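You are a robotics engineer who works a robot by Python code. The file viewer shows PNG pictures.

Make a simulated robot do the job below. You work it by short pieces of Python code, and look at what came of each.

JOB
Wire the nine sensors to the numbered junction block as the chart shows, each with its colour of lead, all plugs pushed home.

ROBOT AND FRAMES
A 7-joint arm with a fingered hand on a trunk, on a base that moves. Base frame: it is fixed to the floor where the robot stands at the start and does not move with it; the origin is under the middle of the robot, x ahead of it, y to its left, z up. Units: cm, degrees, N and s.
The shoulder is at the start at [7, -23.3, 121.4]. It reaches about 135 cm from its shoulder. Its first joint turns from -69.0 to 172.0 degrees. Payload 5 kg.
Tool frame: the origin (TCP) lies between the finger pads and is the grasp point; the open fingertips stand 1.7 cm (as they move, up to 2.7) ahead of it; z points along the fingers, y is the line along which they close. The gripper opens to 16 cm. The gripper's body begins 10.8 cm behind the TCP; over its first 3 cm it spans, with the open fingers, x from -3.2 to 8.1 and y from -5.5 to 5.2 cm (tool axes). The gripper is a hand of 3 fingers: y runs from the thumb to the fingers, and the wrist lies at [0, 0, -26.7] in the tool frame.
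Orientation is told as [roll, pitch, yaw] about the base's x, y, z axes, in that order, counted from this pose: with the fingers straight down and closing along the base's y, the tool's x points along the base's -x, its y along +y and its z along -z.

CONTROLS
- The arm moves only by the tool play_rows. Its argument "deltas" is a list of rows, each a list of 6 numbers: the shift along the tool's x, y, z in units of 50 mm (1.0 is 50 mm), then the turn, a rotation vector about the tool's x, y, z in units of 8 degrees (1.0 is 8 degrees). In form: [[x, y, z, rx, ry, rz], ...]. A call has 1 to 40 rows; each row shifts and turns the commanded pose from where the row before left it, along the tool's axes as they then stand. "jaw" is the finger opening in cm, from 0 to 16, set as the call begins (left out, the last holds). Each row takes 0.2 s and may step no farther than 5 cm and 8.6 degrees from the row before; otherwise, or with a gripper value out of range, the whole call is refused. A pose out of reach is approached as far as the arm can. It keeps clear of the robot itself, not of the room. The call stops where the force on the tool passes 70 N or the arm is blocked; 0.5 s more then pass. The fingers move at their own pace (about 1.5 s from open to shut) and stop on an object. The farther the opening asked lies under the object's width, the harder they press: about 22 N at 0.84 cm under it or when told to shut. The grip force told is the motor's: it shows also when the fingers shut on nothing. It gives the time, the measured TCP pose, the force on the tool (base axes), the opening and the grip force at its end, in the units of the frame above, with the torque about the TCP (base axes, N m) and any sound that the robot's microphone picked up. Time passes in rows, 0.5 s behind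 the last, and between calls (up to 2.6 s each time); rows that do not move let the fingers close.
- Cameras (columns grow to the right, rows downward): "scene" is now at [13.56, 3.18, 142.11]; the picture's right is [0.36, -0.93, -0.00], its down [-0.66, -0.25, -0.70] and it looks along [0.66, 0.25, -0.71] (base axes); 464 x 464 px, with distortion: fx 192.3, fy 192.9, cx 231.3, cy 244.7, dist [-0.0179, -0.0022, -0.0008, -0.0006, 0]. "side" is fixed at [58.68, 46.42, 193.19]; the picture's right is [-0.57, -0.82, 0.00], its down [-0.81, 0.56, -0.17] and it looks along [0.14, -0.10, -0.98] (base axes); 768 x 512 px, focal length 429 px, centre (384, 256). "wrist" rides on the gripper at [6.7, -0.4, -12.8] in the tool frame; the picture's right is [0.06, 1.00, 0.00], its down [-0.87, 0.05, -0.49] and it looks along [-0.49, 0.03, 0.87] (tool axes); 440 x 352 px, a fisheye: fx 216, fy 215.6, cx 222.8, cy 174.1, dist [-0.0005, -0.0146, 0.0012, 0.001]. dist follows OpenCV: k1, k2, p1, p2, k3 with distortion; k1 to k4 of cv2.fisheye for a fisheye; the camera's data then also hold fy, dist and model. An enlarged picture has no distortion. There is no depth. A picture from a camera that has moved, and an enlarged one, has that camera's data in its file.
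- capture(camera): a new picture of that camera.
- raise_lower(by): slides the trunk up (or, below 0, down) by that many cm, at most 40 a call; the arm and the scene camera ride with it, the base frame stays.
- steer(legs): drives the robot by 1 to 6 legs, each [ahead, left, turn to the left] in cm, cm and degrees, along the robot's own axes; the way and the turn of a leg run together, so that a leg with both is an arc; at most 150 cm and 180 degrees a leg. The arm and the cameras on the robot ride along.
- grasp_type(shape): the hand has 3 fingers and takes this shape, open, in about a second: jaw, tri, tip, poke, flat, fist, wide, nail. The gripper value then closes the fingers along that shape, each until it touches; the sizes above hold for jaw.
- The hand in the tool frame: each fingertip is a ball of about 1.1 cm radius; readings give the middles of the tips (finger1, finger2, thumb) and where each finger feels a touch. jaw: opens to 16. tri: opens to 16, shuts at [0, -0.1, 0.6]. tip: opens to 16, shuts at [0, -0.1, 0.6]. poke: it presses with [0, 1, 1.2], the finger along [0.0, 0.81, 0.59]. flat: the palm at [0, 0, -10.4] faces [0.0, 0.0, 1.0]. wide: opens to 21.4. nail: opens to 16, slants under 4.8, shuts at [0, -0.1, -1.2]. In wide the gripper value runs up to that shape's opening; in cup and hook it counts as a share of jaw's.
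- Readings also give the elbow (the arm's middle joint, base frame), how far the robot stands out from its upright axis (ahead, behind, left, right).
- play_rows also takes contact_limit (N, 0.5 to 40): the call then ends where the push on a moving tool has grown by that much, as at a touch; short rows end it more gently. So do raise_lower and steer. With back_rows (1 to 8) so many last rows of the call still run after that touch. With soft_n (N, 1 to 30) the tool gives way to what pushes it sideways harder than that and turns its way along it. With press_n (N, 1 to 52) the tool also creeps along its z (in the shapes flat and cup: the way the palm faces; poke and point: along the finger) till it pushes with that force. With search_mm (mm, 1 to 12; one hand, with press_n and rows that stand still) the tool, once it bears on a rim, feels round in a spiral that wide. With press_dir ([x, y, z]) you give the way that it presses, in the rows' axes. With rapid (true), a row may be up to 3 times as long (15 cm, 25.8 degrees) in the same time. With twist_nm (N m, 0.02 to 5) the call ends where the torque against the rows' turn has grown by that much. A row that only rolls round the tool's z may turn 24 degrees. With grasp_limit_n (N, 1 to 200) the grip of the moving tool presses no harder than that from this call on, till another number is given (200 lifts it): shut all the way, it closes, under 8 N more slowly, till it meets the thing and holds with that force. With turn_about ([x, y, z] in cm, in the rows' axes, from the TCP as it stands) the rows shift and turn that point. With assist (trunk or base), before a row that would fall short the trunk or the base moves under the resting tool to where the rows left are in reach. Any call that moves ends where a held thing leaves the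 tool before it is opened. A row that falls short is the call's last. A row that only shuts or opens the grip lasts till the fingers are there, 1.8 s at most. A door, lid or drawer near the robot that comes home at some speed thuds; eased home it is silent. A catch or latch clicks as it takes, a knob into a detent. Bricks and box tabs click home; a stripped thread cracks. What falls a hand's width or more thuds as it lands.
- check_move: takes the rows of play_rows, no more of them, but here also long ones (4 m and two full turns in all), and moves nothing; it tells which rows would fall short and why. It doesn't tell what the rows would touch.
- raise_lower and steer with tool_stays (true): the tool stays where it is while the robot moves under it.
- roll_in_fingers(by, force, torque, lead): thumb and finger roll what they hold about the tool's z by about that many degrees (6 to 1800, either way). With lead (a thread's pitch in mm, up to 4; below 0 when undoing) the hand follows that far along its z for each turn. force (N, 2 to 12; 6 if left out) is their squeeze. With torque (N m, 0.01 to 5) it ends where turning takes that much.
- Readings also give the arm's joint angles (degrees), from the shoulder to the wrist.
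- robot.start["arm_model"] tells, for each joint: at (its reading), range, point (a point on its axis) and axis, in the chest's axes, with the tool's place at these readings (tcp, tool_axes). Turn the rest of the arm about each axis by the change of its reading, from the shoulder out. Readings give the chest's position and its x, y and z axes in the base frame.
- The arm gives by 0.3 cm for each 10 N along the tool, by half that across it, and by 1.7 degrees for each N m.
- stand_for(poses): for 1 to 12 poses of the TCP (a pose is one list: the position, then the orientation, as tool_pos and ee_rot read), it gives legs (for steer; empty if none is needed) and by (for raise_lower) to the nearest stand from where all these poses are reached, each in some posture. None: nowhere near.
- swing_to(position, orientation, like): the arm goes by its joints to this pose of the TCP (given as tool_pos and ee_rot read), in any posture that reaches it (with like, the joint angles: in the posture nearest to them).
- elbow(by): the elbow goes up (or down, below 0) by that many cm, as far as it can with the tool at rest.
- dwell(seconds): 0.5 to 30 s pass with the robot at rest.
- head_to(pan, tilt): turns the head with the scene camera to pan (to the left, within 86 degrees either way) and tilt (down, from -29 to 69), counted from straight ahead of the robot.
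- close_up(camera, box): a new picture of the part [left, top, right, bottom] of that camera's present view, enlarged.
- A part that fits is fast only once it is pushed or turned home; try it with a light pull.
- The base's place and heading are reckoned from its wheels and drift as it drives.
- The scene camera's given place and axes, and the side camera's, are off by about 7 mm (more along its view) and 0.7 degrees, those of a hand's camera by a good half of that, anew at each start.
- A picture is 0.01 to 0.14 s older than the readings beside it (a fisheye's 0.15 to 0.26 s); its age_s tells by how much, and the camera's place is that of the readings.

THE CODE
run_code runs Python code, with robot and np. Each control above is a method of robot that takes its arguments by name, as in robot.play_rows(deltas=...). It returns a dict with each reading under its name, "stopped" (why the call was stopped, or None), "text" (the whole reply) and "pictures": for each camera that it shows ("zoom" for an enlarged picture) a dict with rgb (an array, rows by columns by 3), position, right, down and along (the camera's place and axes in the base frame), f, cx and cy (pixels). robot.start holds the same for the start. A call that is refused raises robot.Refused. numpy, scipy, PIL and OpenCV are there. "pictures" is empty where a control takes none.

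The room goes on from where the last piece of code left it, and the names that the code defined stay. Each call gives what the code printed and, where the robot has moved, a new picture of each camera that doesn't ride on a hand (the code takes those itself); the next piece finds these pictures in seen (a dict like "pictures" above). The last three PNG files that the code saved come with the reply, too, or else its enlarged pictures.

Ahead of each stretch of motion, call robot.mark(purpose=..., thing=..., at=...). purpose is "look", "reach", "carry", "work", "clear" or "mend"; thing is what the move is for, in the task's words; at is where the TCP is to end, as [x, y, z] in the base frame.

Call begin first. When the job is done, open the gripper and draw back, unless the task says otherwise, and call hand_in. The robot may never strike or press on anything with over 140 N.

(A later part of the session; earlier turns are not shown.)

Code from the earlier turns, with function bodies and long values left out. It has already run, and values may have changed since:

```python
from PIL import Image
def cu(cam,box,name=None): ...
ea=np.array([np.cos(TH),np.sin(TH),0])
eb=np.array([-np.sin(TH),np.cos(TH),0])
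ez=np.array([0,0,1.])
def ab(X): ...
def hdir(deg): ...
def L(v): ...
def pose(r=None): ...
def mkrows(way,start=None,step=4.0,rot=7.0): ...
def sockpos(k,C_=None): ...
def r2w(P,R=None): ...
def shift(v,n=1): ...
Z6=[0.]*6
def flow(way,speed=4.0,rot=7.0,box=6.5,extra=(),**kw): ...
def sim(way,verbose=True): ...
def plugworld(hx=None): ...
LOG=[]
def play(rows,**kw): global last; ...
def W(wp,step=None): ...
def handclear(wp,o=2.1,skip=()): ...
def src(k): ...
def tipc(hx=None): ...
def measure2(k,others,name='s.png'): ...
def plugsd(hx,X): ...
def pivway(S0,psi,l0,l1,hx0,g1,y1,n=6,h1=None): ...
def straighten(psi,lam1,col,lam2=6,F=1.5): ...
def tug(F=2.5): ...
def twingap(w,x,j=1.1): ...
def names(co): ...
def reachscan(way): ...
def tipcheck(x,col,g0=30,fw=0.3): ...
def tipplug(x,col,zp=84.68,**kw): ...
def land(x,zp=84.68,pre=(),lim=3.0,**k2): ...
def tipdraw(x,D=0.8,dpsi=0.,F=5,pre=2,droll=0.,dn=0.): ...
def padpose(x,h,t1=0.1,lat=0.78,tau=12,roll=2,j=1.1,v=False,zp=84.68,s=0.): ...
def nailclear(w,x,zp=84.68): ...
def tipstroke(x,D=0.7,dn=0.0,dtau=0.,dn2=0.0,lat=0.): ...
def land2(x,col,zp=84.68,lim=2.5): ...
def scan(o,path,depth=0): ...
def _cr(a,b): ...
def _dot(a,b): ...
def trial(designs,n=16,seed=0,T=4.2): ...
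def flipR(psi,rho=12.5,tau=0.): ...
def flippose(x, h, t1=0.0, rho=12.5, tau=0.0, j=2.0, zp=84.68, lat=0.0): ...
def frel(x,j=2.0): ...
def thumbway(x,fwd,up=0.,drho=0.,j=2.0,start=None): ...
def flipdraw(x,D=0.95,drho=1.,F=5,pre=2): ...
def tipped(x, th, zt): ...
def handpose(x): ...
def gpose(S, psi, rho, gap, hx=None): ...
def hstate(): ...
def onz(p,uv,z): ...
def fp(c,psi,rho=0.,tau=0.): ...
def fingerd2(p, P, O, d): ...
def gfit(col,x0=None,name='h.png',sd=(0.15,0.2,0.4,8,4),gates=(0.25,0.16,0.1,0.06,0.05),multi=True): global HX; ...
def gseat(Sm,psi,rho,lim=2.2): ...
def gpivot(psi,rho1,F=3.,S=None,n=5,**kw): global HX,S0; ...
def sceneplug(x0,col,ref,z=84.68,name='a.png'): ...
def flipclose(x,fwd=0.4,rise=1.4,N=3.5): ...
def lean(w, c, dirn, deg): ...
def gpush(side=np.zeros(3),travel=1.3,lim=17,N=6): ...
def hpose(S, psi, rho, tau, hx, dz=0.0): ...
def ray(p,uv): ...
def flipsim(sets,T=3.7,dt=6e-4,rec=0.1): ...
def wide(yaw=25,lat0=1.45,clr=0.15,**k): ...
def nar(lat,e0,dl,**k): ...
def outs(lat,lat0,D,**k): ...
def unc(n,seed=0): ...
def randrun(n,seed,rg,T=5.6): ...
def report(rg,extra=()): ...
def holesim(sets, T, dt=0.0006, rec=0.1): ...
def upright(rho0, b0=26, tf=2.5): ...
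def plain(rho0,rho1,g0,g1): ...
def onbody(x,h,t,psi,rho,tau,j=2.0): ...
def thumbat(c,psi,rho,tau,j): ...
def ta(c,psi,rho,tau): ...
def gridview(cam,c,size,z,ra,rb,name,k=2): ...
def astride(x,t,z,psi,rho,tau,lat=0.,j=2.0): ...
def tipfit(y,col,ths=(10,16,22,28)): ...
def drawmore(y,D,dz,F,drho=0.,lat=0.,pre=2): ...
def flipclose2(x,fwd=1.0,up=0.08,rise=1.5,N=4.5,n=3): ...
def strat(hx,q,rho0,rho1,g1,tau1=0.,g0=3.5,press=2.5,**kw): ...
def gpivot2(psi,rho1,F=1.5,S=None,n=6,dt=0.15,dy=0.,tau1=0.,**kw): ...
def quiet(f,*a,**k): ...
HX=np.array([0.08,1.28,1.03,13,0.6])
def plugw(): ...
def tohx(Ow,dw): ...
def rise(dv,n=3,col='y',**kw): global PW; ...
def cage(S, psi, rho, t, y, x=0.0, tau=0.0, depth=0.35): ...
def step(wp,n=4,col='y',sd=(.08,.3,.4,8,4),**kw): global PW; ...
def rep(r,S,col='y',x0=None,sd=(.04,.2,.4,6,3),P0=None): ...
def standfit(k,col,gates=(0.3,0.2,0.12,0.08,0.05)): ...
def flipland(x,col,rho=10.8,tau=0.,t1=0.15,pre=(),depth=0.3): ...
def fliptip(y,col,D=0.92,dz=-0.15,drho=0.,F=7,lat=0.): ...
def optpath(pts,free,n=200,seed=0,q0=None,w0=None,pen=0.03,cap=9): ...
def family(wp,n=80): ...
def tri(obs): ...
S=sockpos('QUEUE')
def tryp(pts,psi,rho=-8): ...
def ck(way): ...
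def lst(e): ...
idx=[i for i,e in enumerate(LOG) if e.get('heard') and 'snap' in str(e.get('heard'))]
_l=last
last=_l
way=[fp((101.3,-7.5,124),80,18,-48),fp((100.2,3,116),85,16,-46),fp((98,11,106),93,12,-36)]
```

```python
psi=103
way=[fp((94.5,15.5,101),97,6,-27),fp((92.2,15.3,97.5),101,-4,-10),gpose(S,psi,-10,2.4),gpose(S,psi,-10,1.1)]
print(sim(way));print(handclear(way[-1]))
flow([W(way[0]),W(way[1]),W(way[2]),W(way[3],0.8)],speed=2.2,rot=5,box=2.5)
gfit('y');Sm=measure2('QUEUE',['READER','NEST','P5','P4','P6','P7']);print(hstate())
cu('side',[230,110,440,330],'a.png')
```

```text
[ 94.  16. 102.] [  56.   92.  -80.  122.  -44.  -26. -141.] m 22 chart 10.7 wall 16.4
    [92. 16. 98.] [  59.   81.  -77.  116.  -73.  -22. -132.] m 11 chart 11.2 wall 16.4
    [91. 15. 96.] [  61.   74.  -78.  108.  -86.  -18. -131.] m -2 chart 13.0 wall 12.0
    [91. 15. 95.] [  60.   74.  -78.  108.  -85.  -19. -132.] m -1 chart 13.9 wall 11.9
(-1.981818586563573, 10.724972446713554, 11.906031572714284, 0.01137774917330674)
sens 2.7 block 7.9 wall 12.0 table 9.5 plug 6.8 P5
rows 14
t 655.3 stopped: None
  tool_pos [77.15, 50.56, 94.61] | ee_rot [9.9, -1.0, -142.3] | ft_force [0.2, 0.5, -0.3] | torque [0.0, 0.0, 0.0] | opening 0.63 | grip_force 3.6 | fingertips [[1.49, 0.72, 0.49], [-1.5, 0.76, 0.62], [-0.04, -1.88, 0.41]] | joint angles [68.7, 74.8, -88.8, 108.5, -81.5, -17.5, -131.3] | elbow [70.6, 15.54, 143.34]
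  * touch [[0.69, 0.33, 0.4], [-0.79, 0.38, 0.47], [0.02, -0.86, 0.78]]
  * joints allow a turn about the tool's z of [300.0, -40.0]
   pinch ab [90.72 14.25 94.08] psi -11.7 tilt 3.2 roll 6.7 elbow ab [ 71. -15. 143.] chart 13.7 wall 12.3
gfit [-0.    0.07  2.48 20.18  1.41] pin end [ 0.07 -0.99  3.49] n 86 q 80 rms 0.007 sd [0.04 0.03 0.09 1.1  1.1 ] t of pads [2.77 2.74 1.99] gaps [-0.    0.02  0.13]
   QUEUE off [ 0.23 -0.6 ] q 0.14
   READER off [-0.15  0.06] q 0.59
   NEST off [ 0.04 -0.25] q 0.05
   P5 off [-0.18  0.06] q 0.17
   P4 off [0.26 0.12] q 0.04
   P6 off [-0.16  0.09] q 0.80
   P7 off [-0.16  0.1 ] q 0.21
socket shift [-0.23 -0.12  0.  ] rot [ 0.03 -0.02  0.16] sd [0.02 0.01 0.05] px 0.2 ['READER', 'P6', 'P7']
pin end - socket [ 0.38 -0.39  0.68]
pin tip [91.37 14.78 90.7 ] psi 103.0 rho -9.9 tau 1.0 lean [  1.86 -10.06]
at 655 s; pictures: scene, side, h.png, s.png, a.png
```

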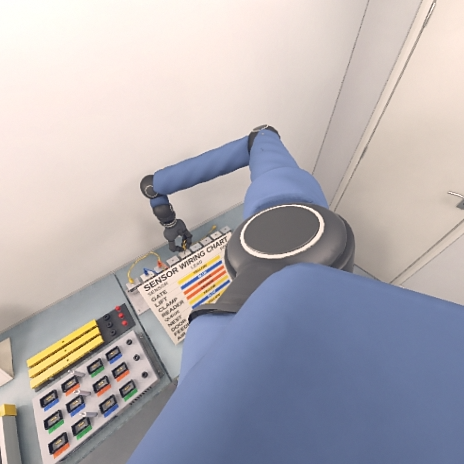

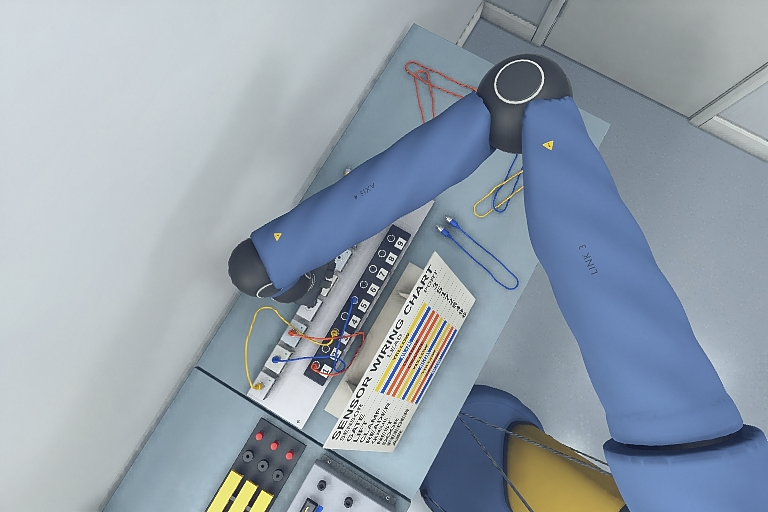

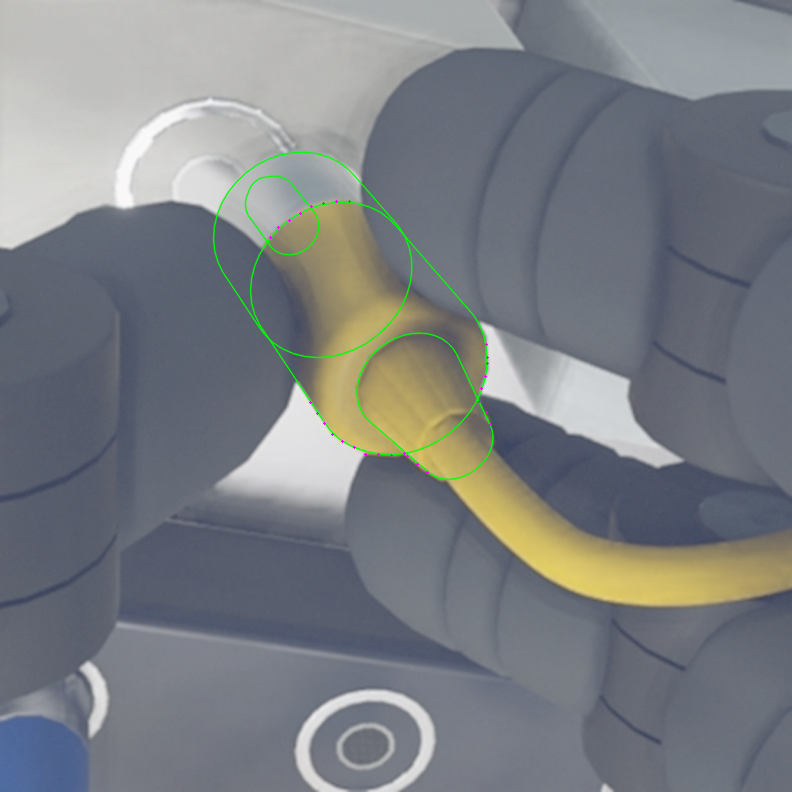

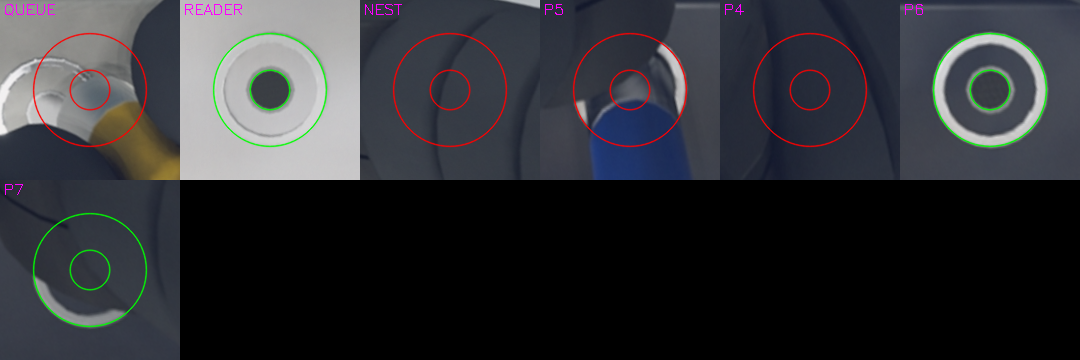

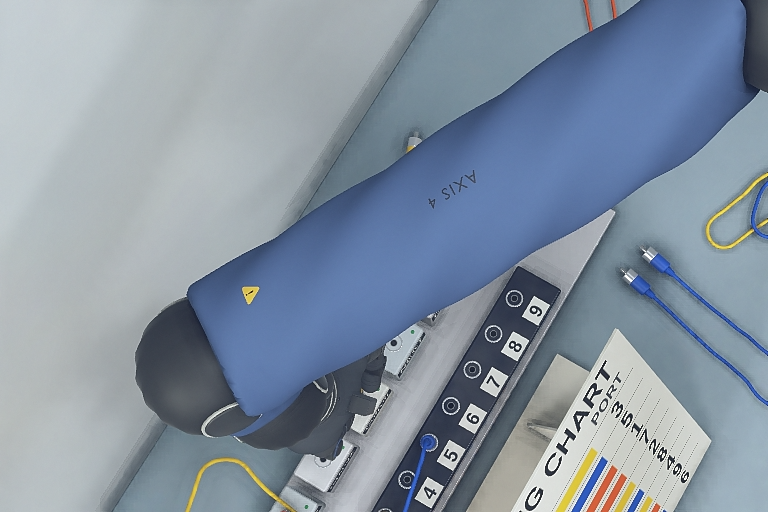

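```python
robot.mark(purpose='work',thing='yellow plug into QUEUE',at=L(W(gpose(Sm,psi,-14,-0.9))[0]))
e=gseat(Sm,psi,-14,lim=2.5)
rep(last,Sm,'y')
```

```text
t 658.1 stopped: stopped in row 12: the force on the tool changed by as much as was asked; the commanded pose now lies on the row's line, as far along as the tool got
  tool_pos [76.41, 50.99, 93.76] | ee_rot [13.9, -1.7, -141.8] | ft_force [0.0, 0.9, -1.7] | torque [0.05, 0.01, -0.03] | opening 0.7 | grip_force 3.8 | fingertips [[1.49, 0.72, 0.49], [-1.5, 0.76, 0.62], [-0.01, -1.89, 0.44]] | joint angles [84.3, 70.7, -110.5, 108.7, -78.3, -17.6, -126.6] | elbow [72.28, 20.08, 147.05]
  * touch [[0.66, 0.29, 0.4], [-0.71, 0.46, 0.36], [-0.03, -0.97, 0.76]]
  * joints allow a turn about the tool's z of [300.0, -40.0]
  * stopped in row 12 the force on the tool changed by as much as was asked; the commanded pose now lies on the row's line, as far along as the tool got
   pinch ab [90.23 14.9  93.24] psi -11.2 tilt 4.3 roll 10.6 elbow ab [ 74. -11. 147.] chart 13.2 wall 12.8
pin tip - socket [-0.1   0.05 -0.19] force [ 0.38  0.82 -1.7 ]
heard None stopped in row 12: the force on the tool changed b F [ 0.38  0.82 -1.7 ] z 93.76 hx [-0.01  0.09  2.35 20.75  2.05] pin [-0.07  0.05 -0.05] lean [ 1.2 -6.7] tips y [0.72, 0.76, -1.89] g 3.8 th [-0.03, -0.97, 0.76]
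at 658 s; pictures: scene, side, h.png
```

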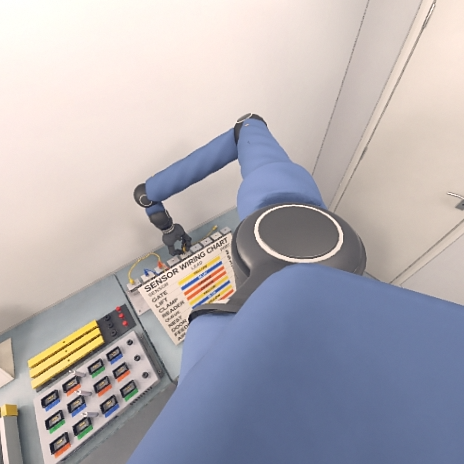

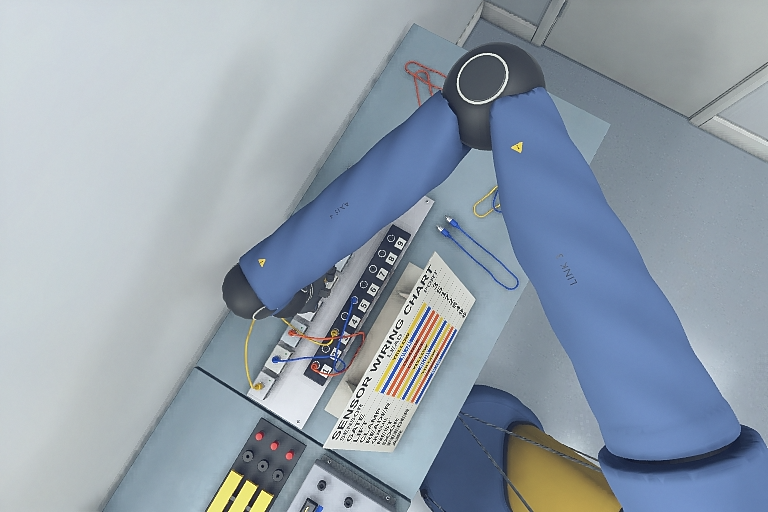

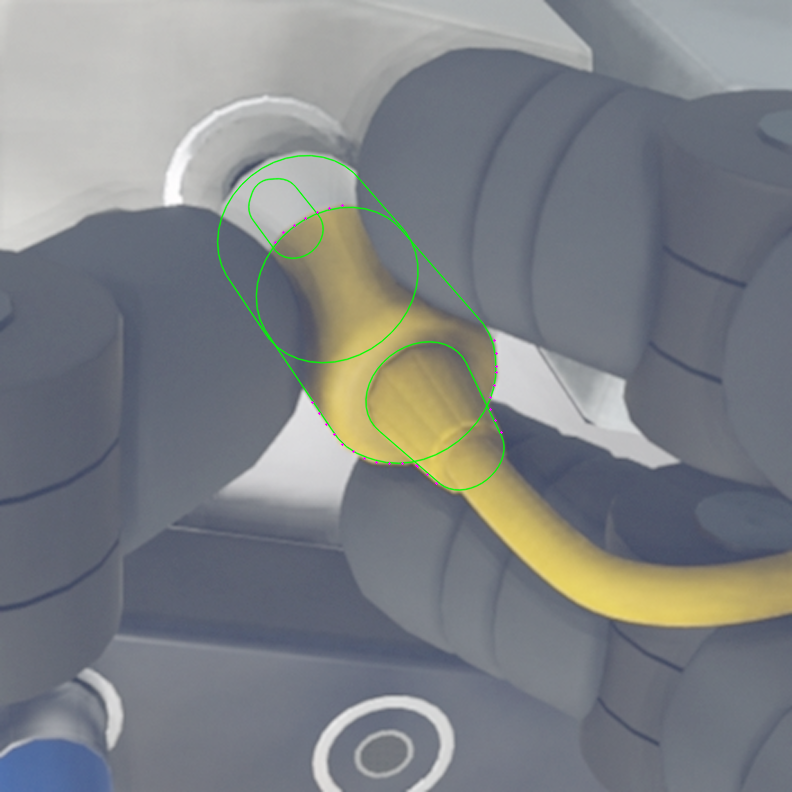

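```python
hx=gpivot2(psi,-15,F=2.0,S=Sm,n=4,dt=0.05,tau1=1.0)
rep(last,Sm,'y',x0=hx)
```

```text
pivot None [-0.3   1.02  2.4 ] 0.7 3.5 None [[1.49, 0.72, 0.49], [-1.5, 0.76, 0.62], [-0.01, -1.89, 0.44]] [[0.68, 0.3, 0.52], [-0.77, 0.3, 0.36], [0.06, -0.84, 0.76]]
heard None None F [-0.3   1.02  2.4 ] z 93.63 hx [-0.01  0.09  2.29 18.02  1.3 ] pin [ 0.03  0.   -0.14] lean [ 0.3 -2.8] tips y [0.72, 0.76, -1.89] g 3.5 th [0.06, -0.84, 0.76]
at 660 s; pictures: scene, side, h.png
```

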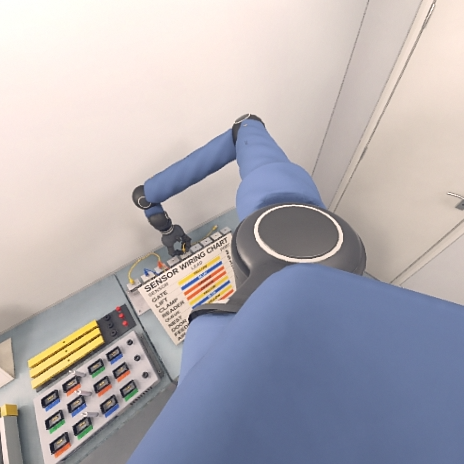

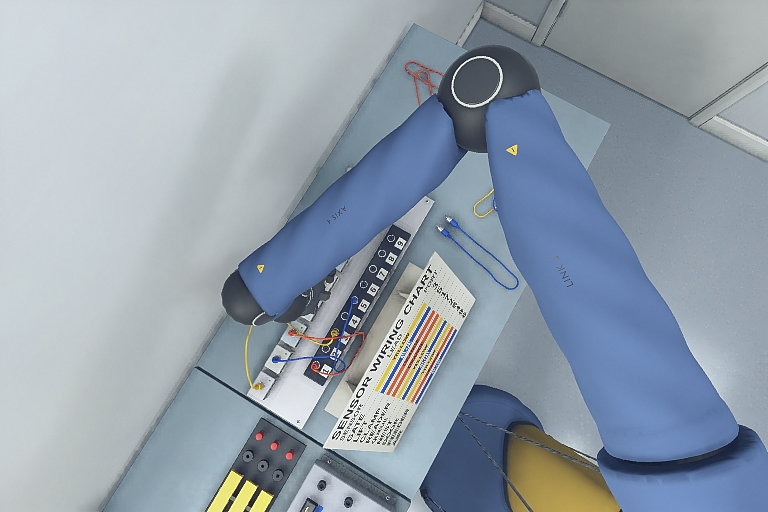

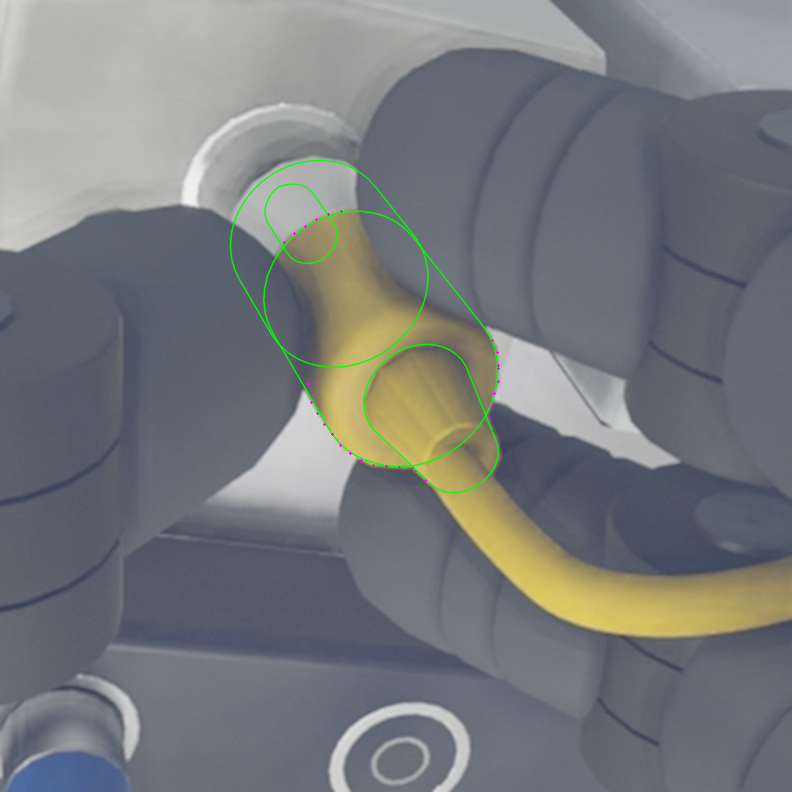

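```python
P0=pose()[0].copy()
r=play(shift(0.07*eb-1.15*ez,8),jaw=0,grasp_limit_n=5,contact_limit=13)
print('down %.2f'%(P0[2]-pose()[0][2]));rep(r,Sm,'y')
```

```text
down 0.91
heard None None F [-0.05  2.01  2.7 ] z 92.72 hx [-0.    0.13  2.6   9.    0.86] pin [ 0.25 -0.19 -1.32] lean [-1.2  6.1] tips y [0.39, 0.4, -1.47] g 5.0 th [-0.1, -0.63, 0.65]
at 662 s; pictures: scene, side, h.png
```

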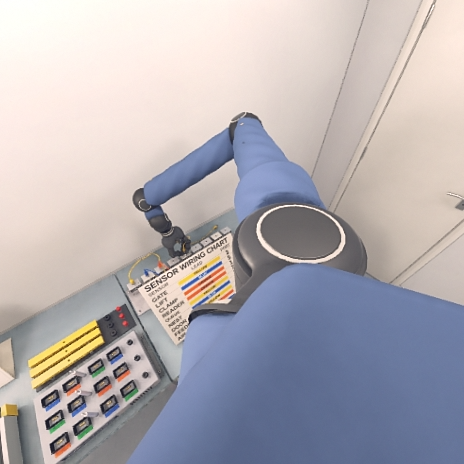

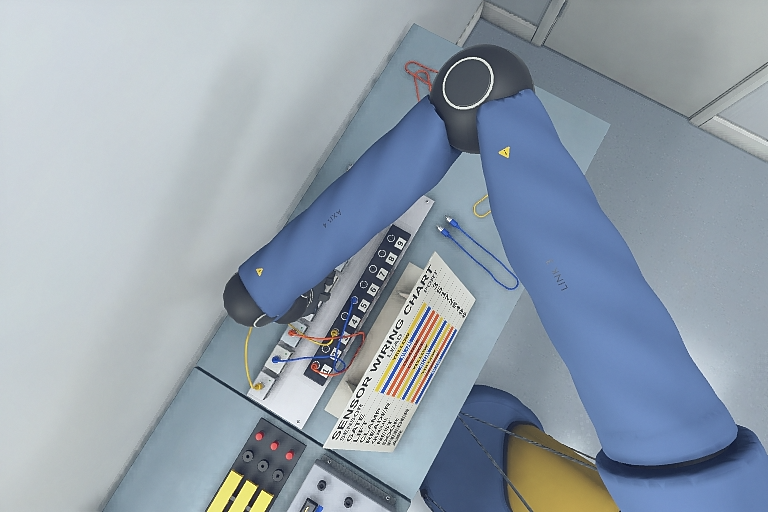

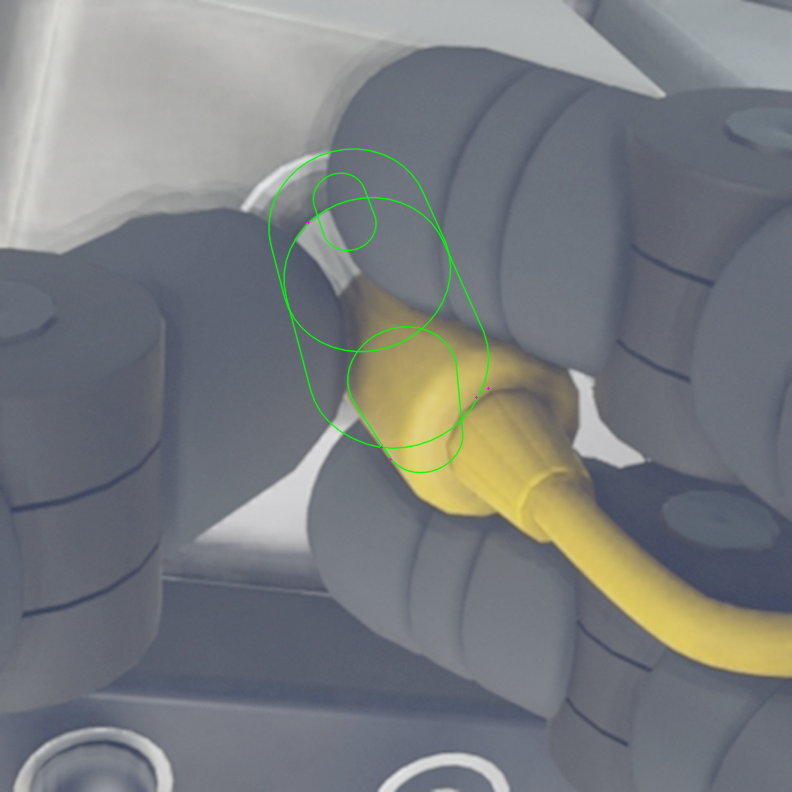

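```python
best=[]
for x0 in ([0,0.35,1.6,25,0],[0,0.45,1.7,30,0],[0,0.3,1.8,20,0]):
    x=gfit0('y',x0=x0,sd=(.1,.3,.5,10,4));P,R=r2w(*pose());print(ab(P+R@tipc()-Sm)-[0,0,0.3],np.degrees(ab(plugworld()[1])[:2]))
print(last['fingertips'],last['touch'],hstate())
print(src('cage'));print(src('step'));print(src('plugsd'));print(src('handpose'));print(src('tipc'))
```

```text
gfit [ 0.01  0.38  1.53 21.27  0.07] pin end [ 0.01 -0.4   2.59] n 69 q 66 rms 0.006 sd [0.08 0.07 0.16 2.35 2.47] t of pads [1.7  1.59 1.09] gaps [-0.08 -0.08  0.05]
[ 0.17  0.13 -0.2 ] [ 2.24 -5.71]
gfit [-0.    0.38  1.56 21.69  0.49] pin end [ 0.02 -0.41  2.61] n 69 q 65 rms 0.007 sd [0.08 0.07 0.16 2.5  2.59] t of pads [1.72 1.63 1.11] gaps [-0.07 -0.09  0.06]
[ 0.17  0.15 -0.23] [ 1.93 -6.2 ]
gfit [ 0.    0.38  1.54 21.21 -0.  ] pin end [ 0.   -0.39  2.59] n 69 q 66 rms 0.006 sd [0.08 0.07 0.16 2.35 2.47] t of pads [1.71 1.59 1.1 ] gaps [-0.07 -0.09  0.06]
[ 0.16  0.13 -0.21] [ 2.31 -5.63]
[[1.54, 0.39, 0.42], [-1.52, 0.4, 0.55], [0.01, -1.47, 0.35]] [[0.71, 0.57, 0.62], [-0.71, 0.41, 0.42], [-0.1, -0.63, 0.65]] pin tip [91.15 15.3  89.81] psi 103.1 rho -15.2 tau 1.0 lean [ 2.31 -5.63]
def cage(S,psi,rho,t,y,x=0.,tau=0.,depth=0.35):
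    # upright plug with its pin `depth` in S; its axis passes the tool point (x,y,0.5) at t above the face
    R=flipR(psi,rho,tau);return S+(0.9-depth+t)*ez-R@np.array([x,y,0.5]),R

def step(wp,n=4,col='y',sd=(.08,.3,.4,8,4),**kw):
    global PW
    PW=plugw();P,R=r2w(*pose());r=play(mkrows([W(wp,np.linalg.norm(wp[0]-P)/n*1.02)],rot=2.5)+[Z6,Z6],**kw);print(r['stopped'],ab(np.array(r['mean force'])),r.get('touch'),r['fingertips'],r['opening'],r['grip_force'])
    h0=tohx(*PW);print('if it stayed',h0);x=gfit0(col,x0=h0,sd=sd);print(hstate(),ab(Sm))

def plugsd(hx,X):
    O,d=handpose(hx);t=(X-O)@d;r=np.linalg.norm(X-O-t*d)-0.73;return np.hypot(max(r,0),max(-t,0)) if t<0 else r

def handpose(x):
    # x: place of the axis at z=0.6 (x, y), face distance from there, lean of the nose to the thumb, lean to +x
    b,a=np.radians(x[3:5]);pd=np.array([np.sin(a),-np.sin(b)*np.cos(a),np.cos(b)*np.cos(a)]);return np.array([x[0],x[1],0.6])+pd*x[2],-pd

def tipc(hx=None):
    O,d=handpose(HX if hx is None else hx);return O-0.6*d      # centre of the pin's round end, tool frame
at 662 s; pictures: h.png
```

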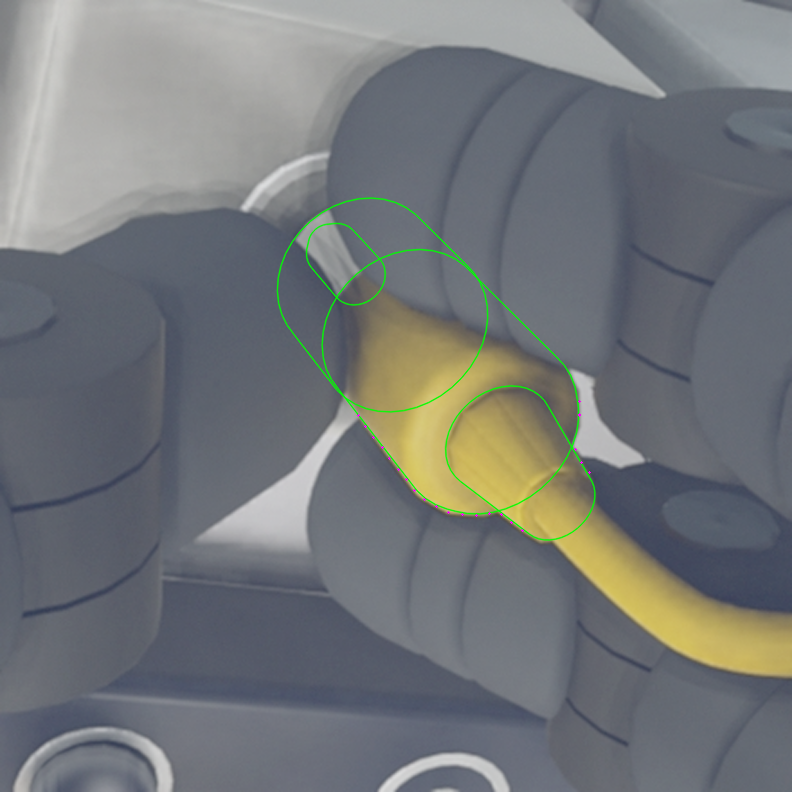

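```python
_l=last
for j in list(range(176,198))+list(range(len(LOG)-4,len(LOG))):
    last=LOG[j];P,R=r2w(*pose());y=-R[:,1]
    print(j,last['time'],ab(P).round(2),'psi %.1f rho %.1f tau %.1f'%(np.degrees(np.arctan2(y@eb,y@ea)),np.degrees(np.arcsin(y[2])),-np.degrees(np.arcsin(R[2,0]))),'F',ab(np.array(last['ft_force'])).round(1),last['opening'],last['grip_force'],[t[1] for t in last['fingertips']],[t and t[1:] for t in (last.get('touch') or [])],last.get('heard'),(last['stopped'] or '')[:30])
last=_l;print(ab(sockpos('P3')))
```

```text
176 573.2 [83.31 23.47 89.24] psi -66.3 rho -9.0 tau 0.0 F [-0.  -2.2  9. ] 0.07 5.2 [1.01, 0.1, -1.06] [[1.19, 0.28], [1.8, -1.2], [-1.03, 1.39]] None 
177 574.1 [83.31 23.49 89.27] psi -66.3 rho -9.0 tau 0.0 F [-1.8 -1.1  6.6] 0.02 5.6 [1.01, 0.1, -1.06] [[1.12, 0.46], [1.88, -1.16], [-1.02, 1.37]] None 
178 575.0 [83.29 23.5  89.29] psi -66.3 rho -9.0 tau 0.0 F [ 0.1 -1.   2.6] 0.0 5.3 [1.01, 0.1, -1.06] [[1.26, 0.31], [1.84, -1.27], None] None 
179 575.9 [83.18 23.68 89.53] psi -66.2 rho -9.1 tau -0.1 F [-2.5 -2.   0.1] 0.0 5.2 [0.91, -0.03, -1.06] [[0.93, 1.15], [1.63, -1.03], None] None 
180 578.2 [83.49 23.26 89.76] psi -65.5 rho 9.6 tau 0.2 F [-3.2 -0.5  2.8] 0.0 5.3 [0.77, -0.03, -1.06] [[1.5, 0.7], [1.93, -1.36], None] None 
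181 579.1 [83.49 23.22 89.72] psi -65.6 rho 9.9 tau 0.4 F [ 0.3 -0.1  1. ] 0.0 13.5 [0.31, -0.03, -0.94] [] None 
182 580.3 [83.61 22.64 89.5 ] psi -65.5 rho 10.0 tau 0.3 F [ 0.  -0.4  1. ] 0.0 13.9 [0.31, -0.03, -0.94] [[2.28, -1.22], None, None] None 
183 581.4 [83.65 22.59 90.07] psi -65.6 rho 10.1 tau 0.3 F [-0.5  0.2  0. ] 0.0 13.8 [0.31, -0.03, -0.94] [[2.28, -1.04], [2.1, -1.11], None] None 
184 582.5 [83.57 22.73 90.73] psi -65.6 rho 10.0 tau 0.3 F [0.3 0.5 0. ] 0.0 13.7 [0.31, -0.03, -0.94] [None, [2.08, -0.63], None] None 
185 584.0 [83.41 23.32 92.03] psi -66.1 rho 7.3 tau 0.1 F [-0.2 -0.2  0. ] 0.0 13.7 [0.31, -0.03, -0.9] [] None 
186 585.8 [82.89 24.   92.27] psi -66.0 rho 2.0 tau -0.4 F [-0.6 -0.9 -0.6] 0.69 0.0 [1.4, 1.53, -1.45] [[1.17, 1.33], None, None] None 
187 588.0 [83.21 23.17 92.02] psi -66.0 rho 1.9 tau -0.4 F [-0.7  1.   1.8] 0.59 0.0 [1.4, 1.26, -1.45] [[1.34, 1.12], [1.17, 1.11], None] None 
188 588.8 [83.43 23.16 90.79] psi -66.1 rho 1.6 tau -0.4 F [-2.3  0.8  6.2] 0.6 0.2 [1.4, 1.25, -1.45] [[1.33, 0.73], [1.21, 0.67], None] None 
189 589.9 [83.29 23.19 90.71] psi -66.2 rho 1.7 tau -0.2 F [1.1 0.6 5.3] 0.58 0.1 [1.32, 1.25, -1.45] [[1.23, 0.75], [1.16, 0.53], None] None 
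190 591.2 [83.16 23.26 90.71] psi -66.2 rho 1.6 tau -0.1 F [ 1.6  1.5 10.2] 0.65 0.1 [1.32, 1.25, -1.45] [[1.24, 0.7], [1.24, 0.64], None] None 
191 592.1 [83.15 23.35 90.57] psi -66.2 rho 1.6 tau -0.1 F [1.6 1.3 8.1] 0.64 0.0 [1.32, 1.41, -1.45] [[1.27, 0.52], [1.25, 0.71], None] None 
192 593.0 [83.17 23.36 90.34] psi -66.2 rho 1.6 tau -0.1 F [1.6 0.5 9. ] 0.53 0.1 [1.25, 1.41, -1.45] [[1.24, 0.6], [1.2, 0.71], None] None 
193 593.9 [82.98 23.52 90.28] psi -66.2 rho 1.6 tau -0.1 F [0.7 0.6 8.7] 0.68 0.0 [1.34, 1.43, -1.45] [[1.34, 0.49], [1.16, 0.63], None] snap 
194 594.9 [83.12 23.46 90.53] psi -66.1 rho 1.8 tau -0.4 F [ 0.1 -1.3 -2.6] 0.57 0.1 [1.39, 1.47, -1.45] [[1.4, 0.61], [1.3, 0.76], None] None 
195 597.2 [82.79 23.86 89.87] psi -66.2 rho 1.8 tau -0.2 F [ 3.  -1.1  5. ] 0.58 0.1 [1.56, 1.24, -1.45] [[1.21, 0.7], [1.07, 0.55], None] None 
196 598.9 [82.77 23.92 89.85] psi -66.0 rho 1.8 tau -0.4 F [ 0.4 -0.4  0.9] 1.92 0.0 [2.02, 2.14, -2.11] [] None 
197 605.3 [ 87.88  19.88 101.48] psi -70.1 rho -0.1 tau 0.4 F [-0.3 -0.5  0.4] 1.9 0.0 [2.02, 2.01, -2.11] [] None 
205 655.3 [91.44 14.4  94.61] psi 103.0 rho -9.9 tau 1.0 F [ 0.4  0.4 -0.3] 0.63 3.6 [0.72, 0.76, -1.88] [[0.33, 0.4], [0.38, 0.47], [-0.86, 0.78]] None 
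206 658.1 [90.95 15.1  93.76] psi 103.7 rho -13.9 tau 1.7 F [ 0.4  0.8 -1.7] 0.7 3.8 [0.72, 0.76, -1.89] [[0.29, 0.4], [0.46, 0.36], [-0.97, 0.76]] None stopped in row 12: the force o
207 659.5 [91.   15.27 93.63] psi 103.1 rho -15.2 tau 1.0 F [-0.3  1.   2.4] 0.7 3.5 [0.72, 0.76, -1.89] [[0.3, 0.52], [0.3, 0.36], [-0.84, 0.76]] None 
208 661.6 [91.12 15.6  92.72] psi 103.1 rho -15.2 tau 1.0 F [-0.1  2.   2.7] 0.23 5.0 [0.39, 0.4, -1.47] [[0.57, 0.62], [0.41, 0.42], [-0.63, 0.65]] None 
[82.88 24.28 87.39]
at 662 s; pictures: none, as the robot has not moved
```

```python
Sm2=measure2('QUEUE',['READER','P6','P7','DOOR','P8','P4']);print(ab(Sm),ab(Sm2))
P,R=r2w(*pose());print('axis at the pads - socket',ab(P+R@np.array([HX[0],HX[1],0.6])-Sm2))
Image.fromarray(robot.capture(camera='wrist')['pictures']['wrist']['rgb']).resize((880,704),Image.LANCZOS).save('c.png')
```

```text
QUEUE off [0.4  0.08] q 0.11
   READER off [-0.16  0.01] q 0.62
   P6 off [-0.16  0.02] q 0.77
   P7 off [-0.16  0.06] q 0.11
   DOOR off [-0.05 -0.6 ] q 0.11
   P8 off [-0.    0.52] q 0.08
   P4 off [0.05 0.5 ] q 0.03
socket shift [-0.07 -0.01  0.02] rot [ 0.02 -0.02  0.19] sd [0.03 0.01 0.06] px 0.1 ['READER', 'P6']
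pin end - socket [ 0.01  0.02 -0.23]
[90.99 15.17 90.02] [91.14 15.28 90.04]
axis at the pads - socket [ 0.09 -0.19  2.2 ]
at 662 s; pictures: s.png, c.png
```

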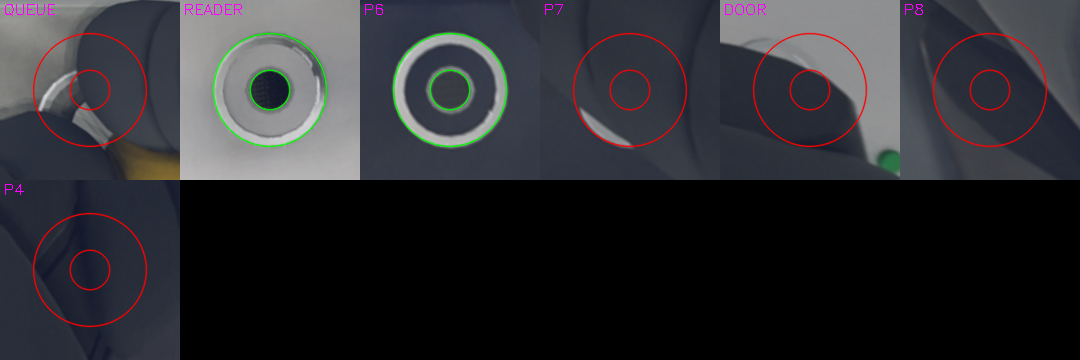

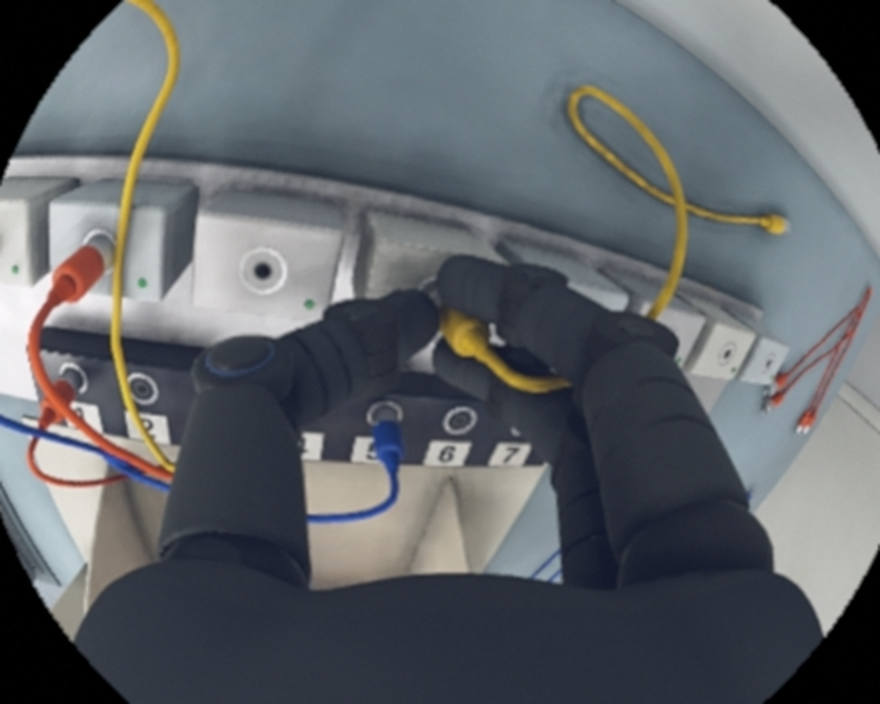

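```python
Sm=Sm2
robot.mark(purpose='work',thing='yellow plug into QUEUE',at=L(W(gpose(Sm,psi,0,-0.9,[0,0.38,1.5,0,0]))[0]))
hx=gpivot2(psi,-1,F=2.2,S=Sm,n=5,dt=0.0,tau1=0.,grasp_limit_n=3.5)
Sm=quiet(measure2,'QUEUE',['READER','P6','P7','DOOR','P4','P5']);rep(last,Sm,'y',x0=hx,sd=(.06,.2,.4,8,3));print(hstate())
```

```text
pivot None [-0.23  0.22  1.9 ] 0.1 3.8 None [[1.55, 0.29, 0.45], [-1.52, 0.4, 0.55], [0.03, -1.33, 0.35]] [[0.73, 0.29, 0.83], [-0.77, 0.47, 0.57], [-0.03, -0.29, 0.48]]
heard None None F [-0.23  0.22  1.9 ] z 92.78 hx [-0.02  0.51  1.51  5.77  0.65] pin [ 0.04 -0.06 -0.19] lean [ 0.3 -4.9] tips y [0.29, 0.4, -1.33] g 3.8 th [-0.03, -0.29, 0.48]
pin tip [91.14 15.11 89.79] psi 102.8 rho -0.9 tau -0.1 lean [ 0.35 -4.91]
at 663 s; pictures: scene, side, s.png, h.png
```

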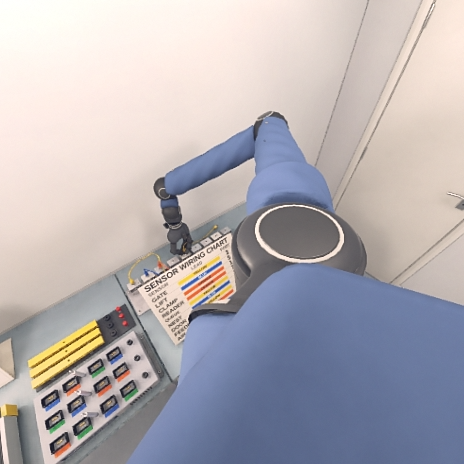

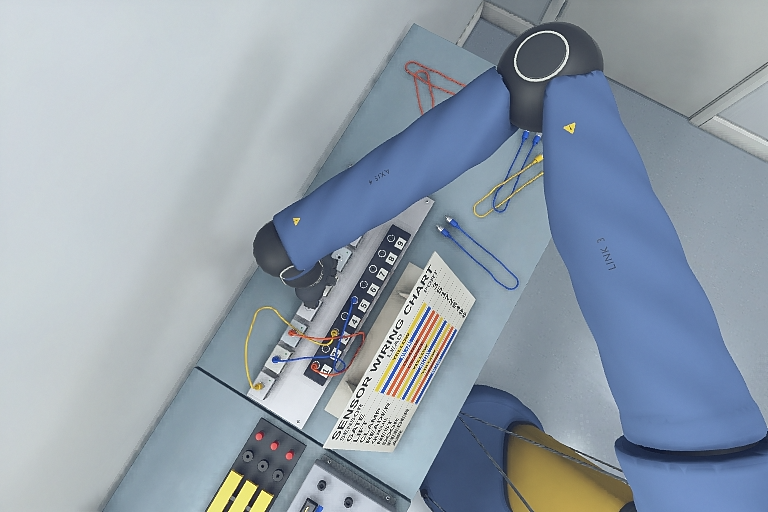

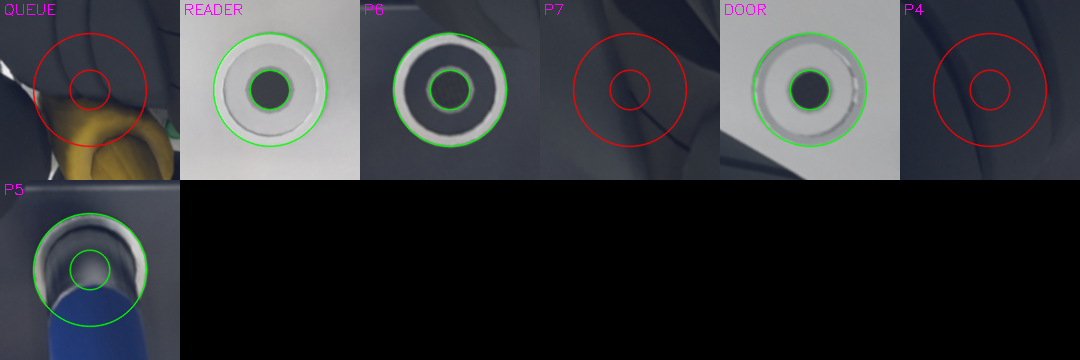

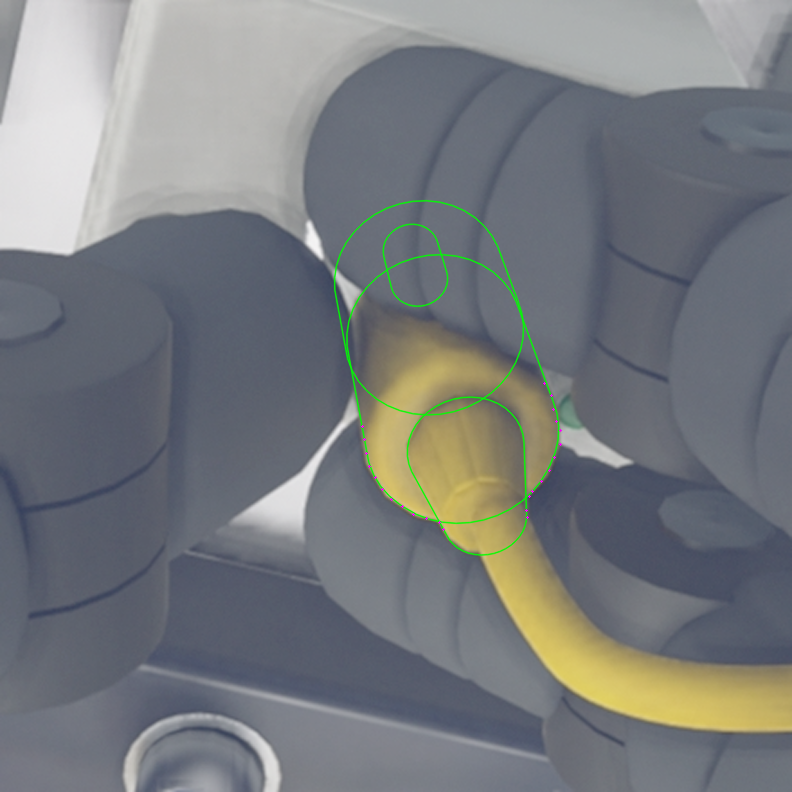

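```python
r=play(shift(0.19*eb-0.02*ea-0.06*ez,2)+shift(-0.25*ez,2)+[Z6]*2,grasp_limit_n=1.5)
Sm=quiet(measure2,'QUEUE',['READER','P6','DOOR','P5']);rep(r,Sm,'y',sd=(.06,.2,.4,6,3));print(r['touch'])
```

```text
heard None stopped in row 4: the held thing left the tool; th F [-0.12 -0.5   0.9 ] z 92.69 hx [-0.03  0.48  1.6   3.4   1.35] pin [ 0.04 -0.01 -0.33] lean [-0.8 -2.9] tips y [0.29, 0.41, -1.62] g 1.5 th None
[[0.76, 0.32, 0.99], [-0.69, 0.48, 0.49], None]
at 665 s; pictures: scene, side, s.png, h.png
```

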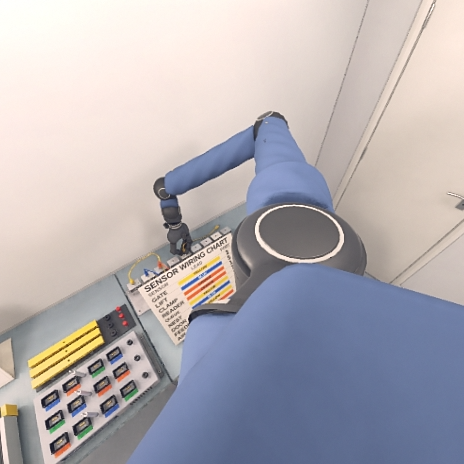

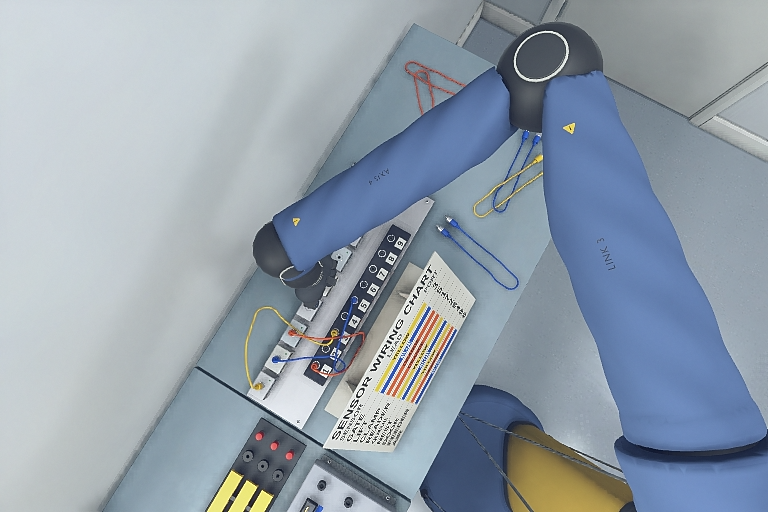

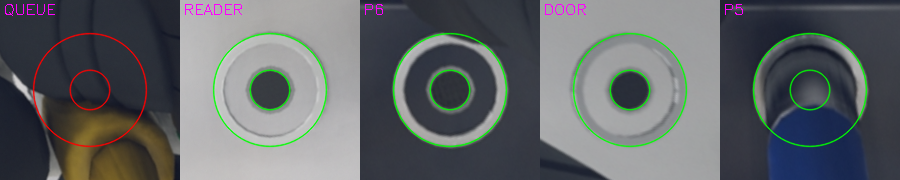

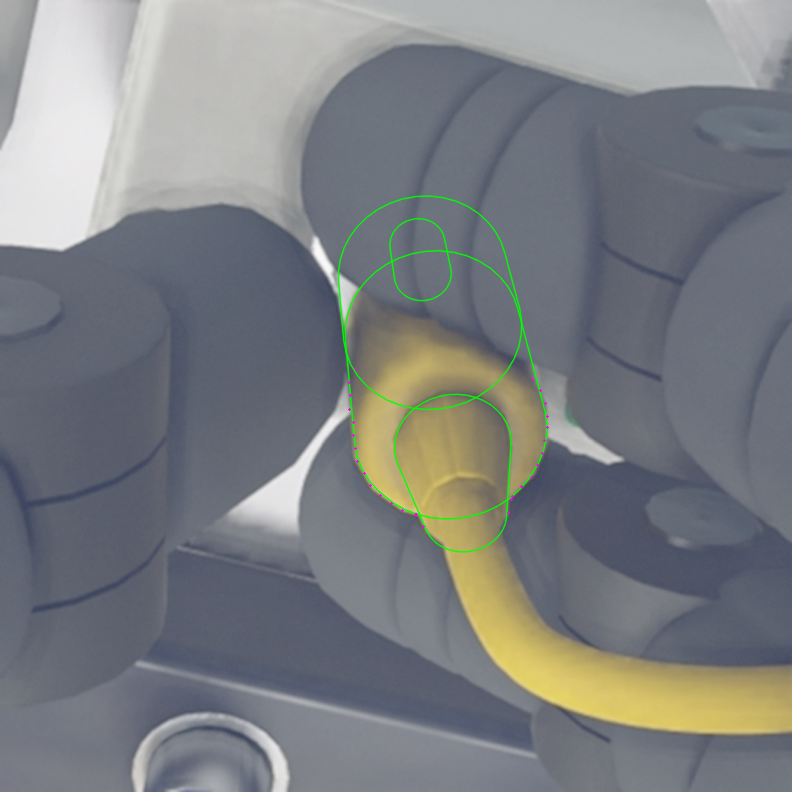

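```python
r=play(shift(0.08*eb+0.02*ea-0.14*ez,1)+shift(-0.3*ez,2)+[Z6]*2)
Sm=quiet(measure2,'QUEUE',['READER','P6','DOOR','P5']);rep(r,Sm,'y',sd=(.06,.2,.4,6,3));print(r['touch'])
```

```text
heard None None F [-0.67 -0.46  2.18] z 92.34 hx [-0.05  0.49  1.3   1.47  0.73] pin [ 0.08  0.   -0.41] lean [-0.6 -0.8] tips y [0.22, 0.16, -1.49] g 1.4 th [0.12, -0.45, 0.55]
[[0.71, 0.29, 0.49], [-0.79, 0.35, 0.54], [0.12, -0.45, 0.55]]
at 667 s; pictures: scene, side, s.png, h.png
```

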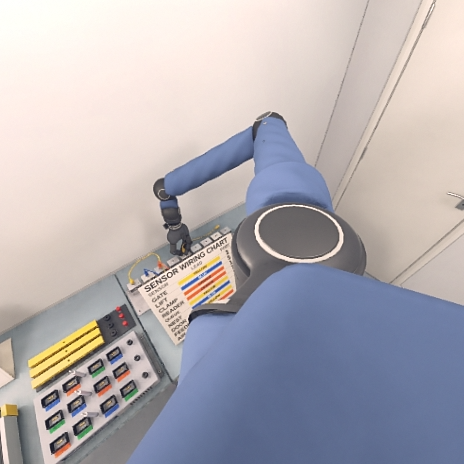

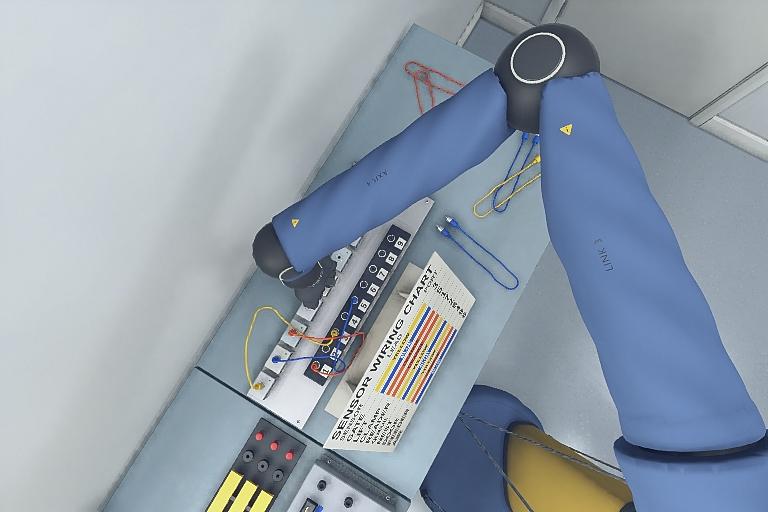

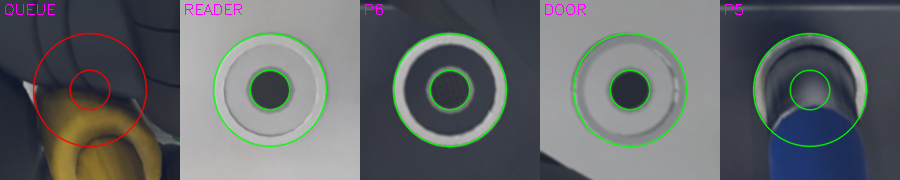

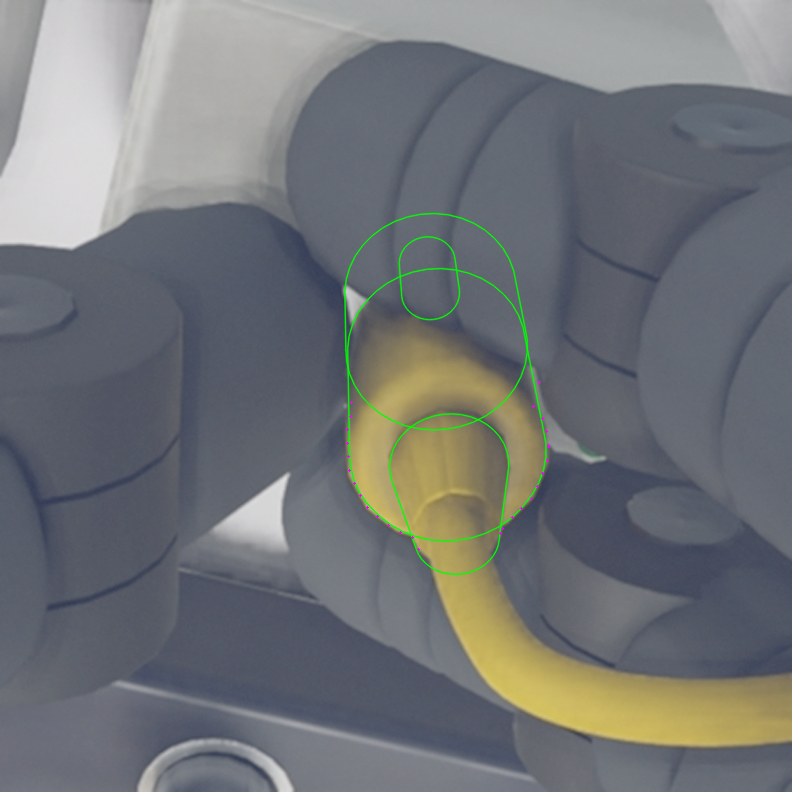

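```python
robot.mark(purpose='mend',thing='yellow plug in QUEUE',at=L(pose()[0]+1.8*ez))
PW=plugw()
r=play(shift(0.3*hdir(psi)+0.02*ez,2)+[Z6]*2,jaw=0,grasp_limit_n=6)
Sm=quiet(measure2,'QUEUE',['READER','P6','DOOR','P5']);rep(r,Sm,'y',x0=tohx(*PW),sd=(.08,.3,.4,8,3));print(r.get('touch'))
```

```text
heard None None F [-0.76 -0.21  1.64] z 92.39 hx [-0.09  0.61  1.29 -1.54  0.13] pin [ 0.02  0.03 -0.45] lean [-0.8  2.3] tips y [0.11, 0.16, -1.28] g 4.6 th [0.05, -0.38, 0.53]
[[0.7, 0.14, 0.31], [-0.76, 0.42, 0.57], [0.05, -0.38, 0.53]]
at 668 s; pictures: scene, side, s.png, h.png
```

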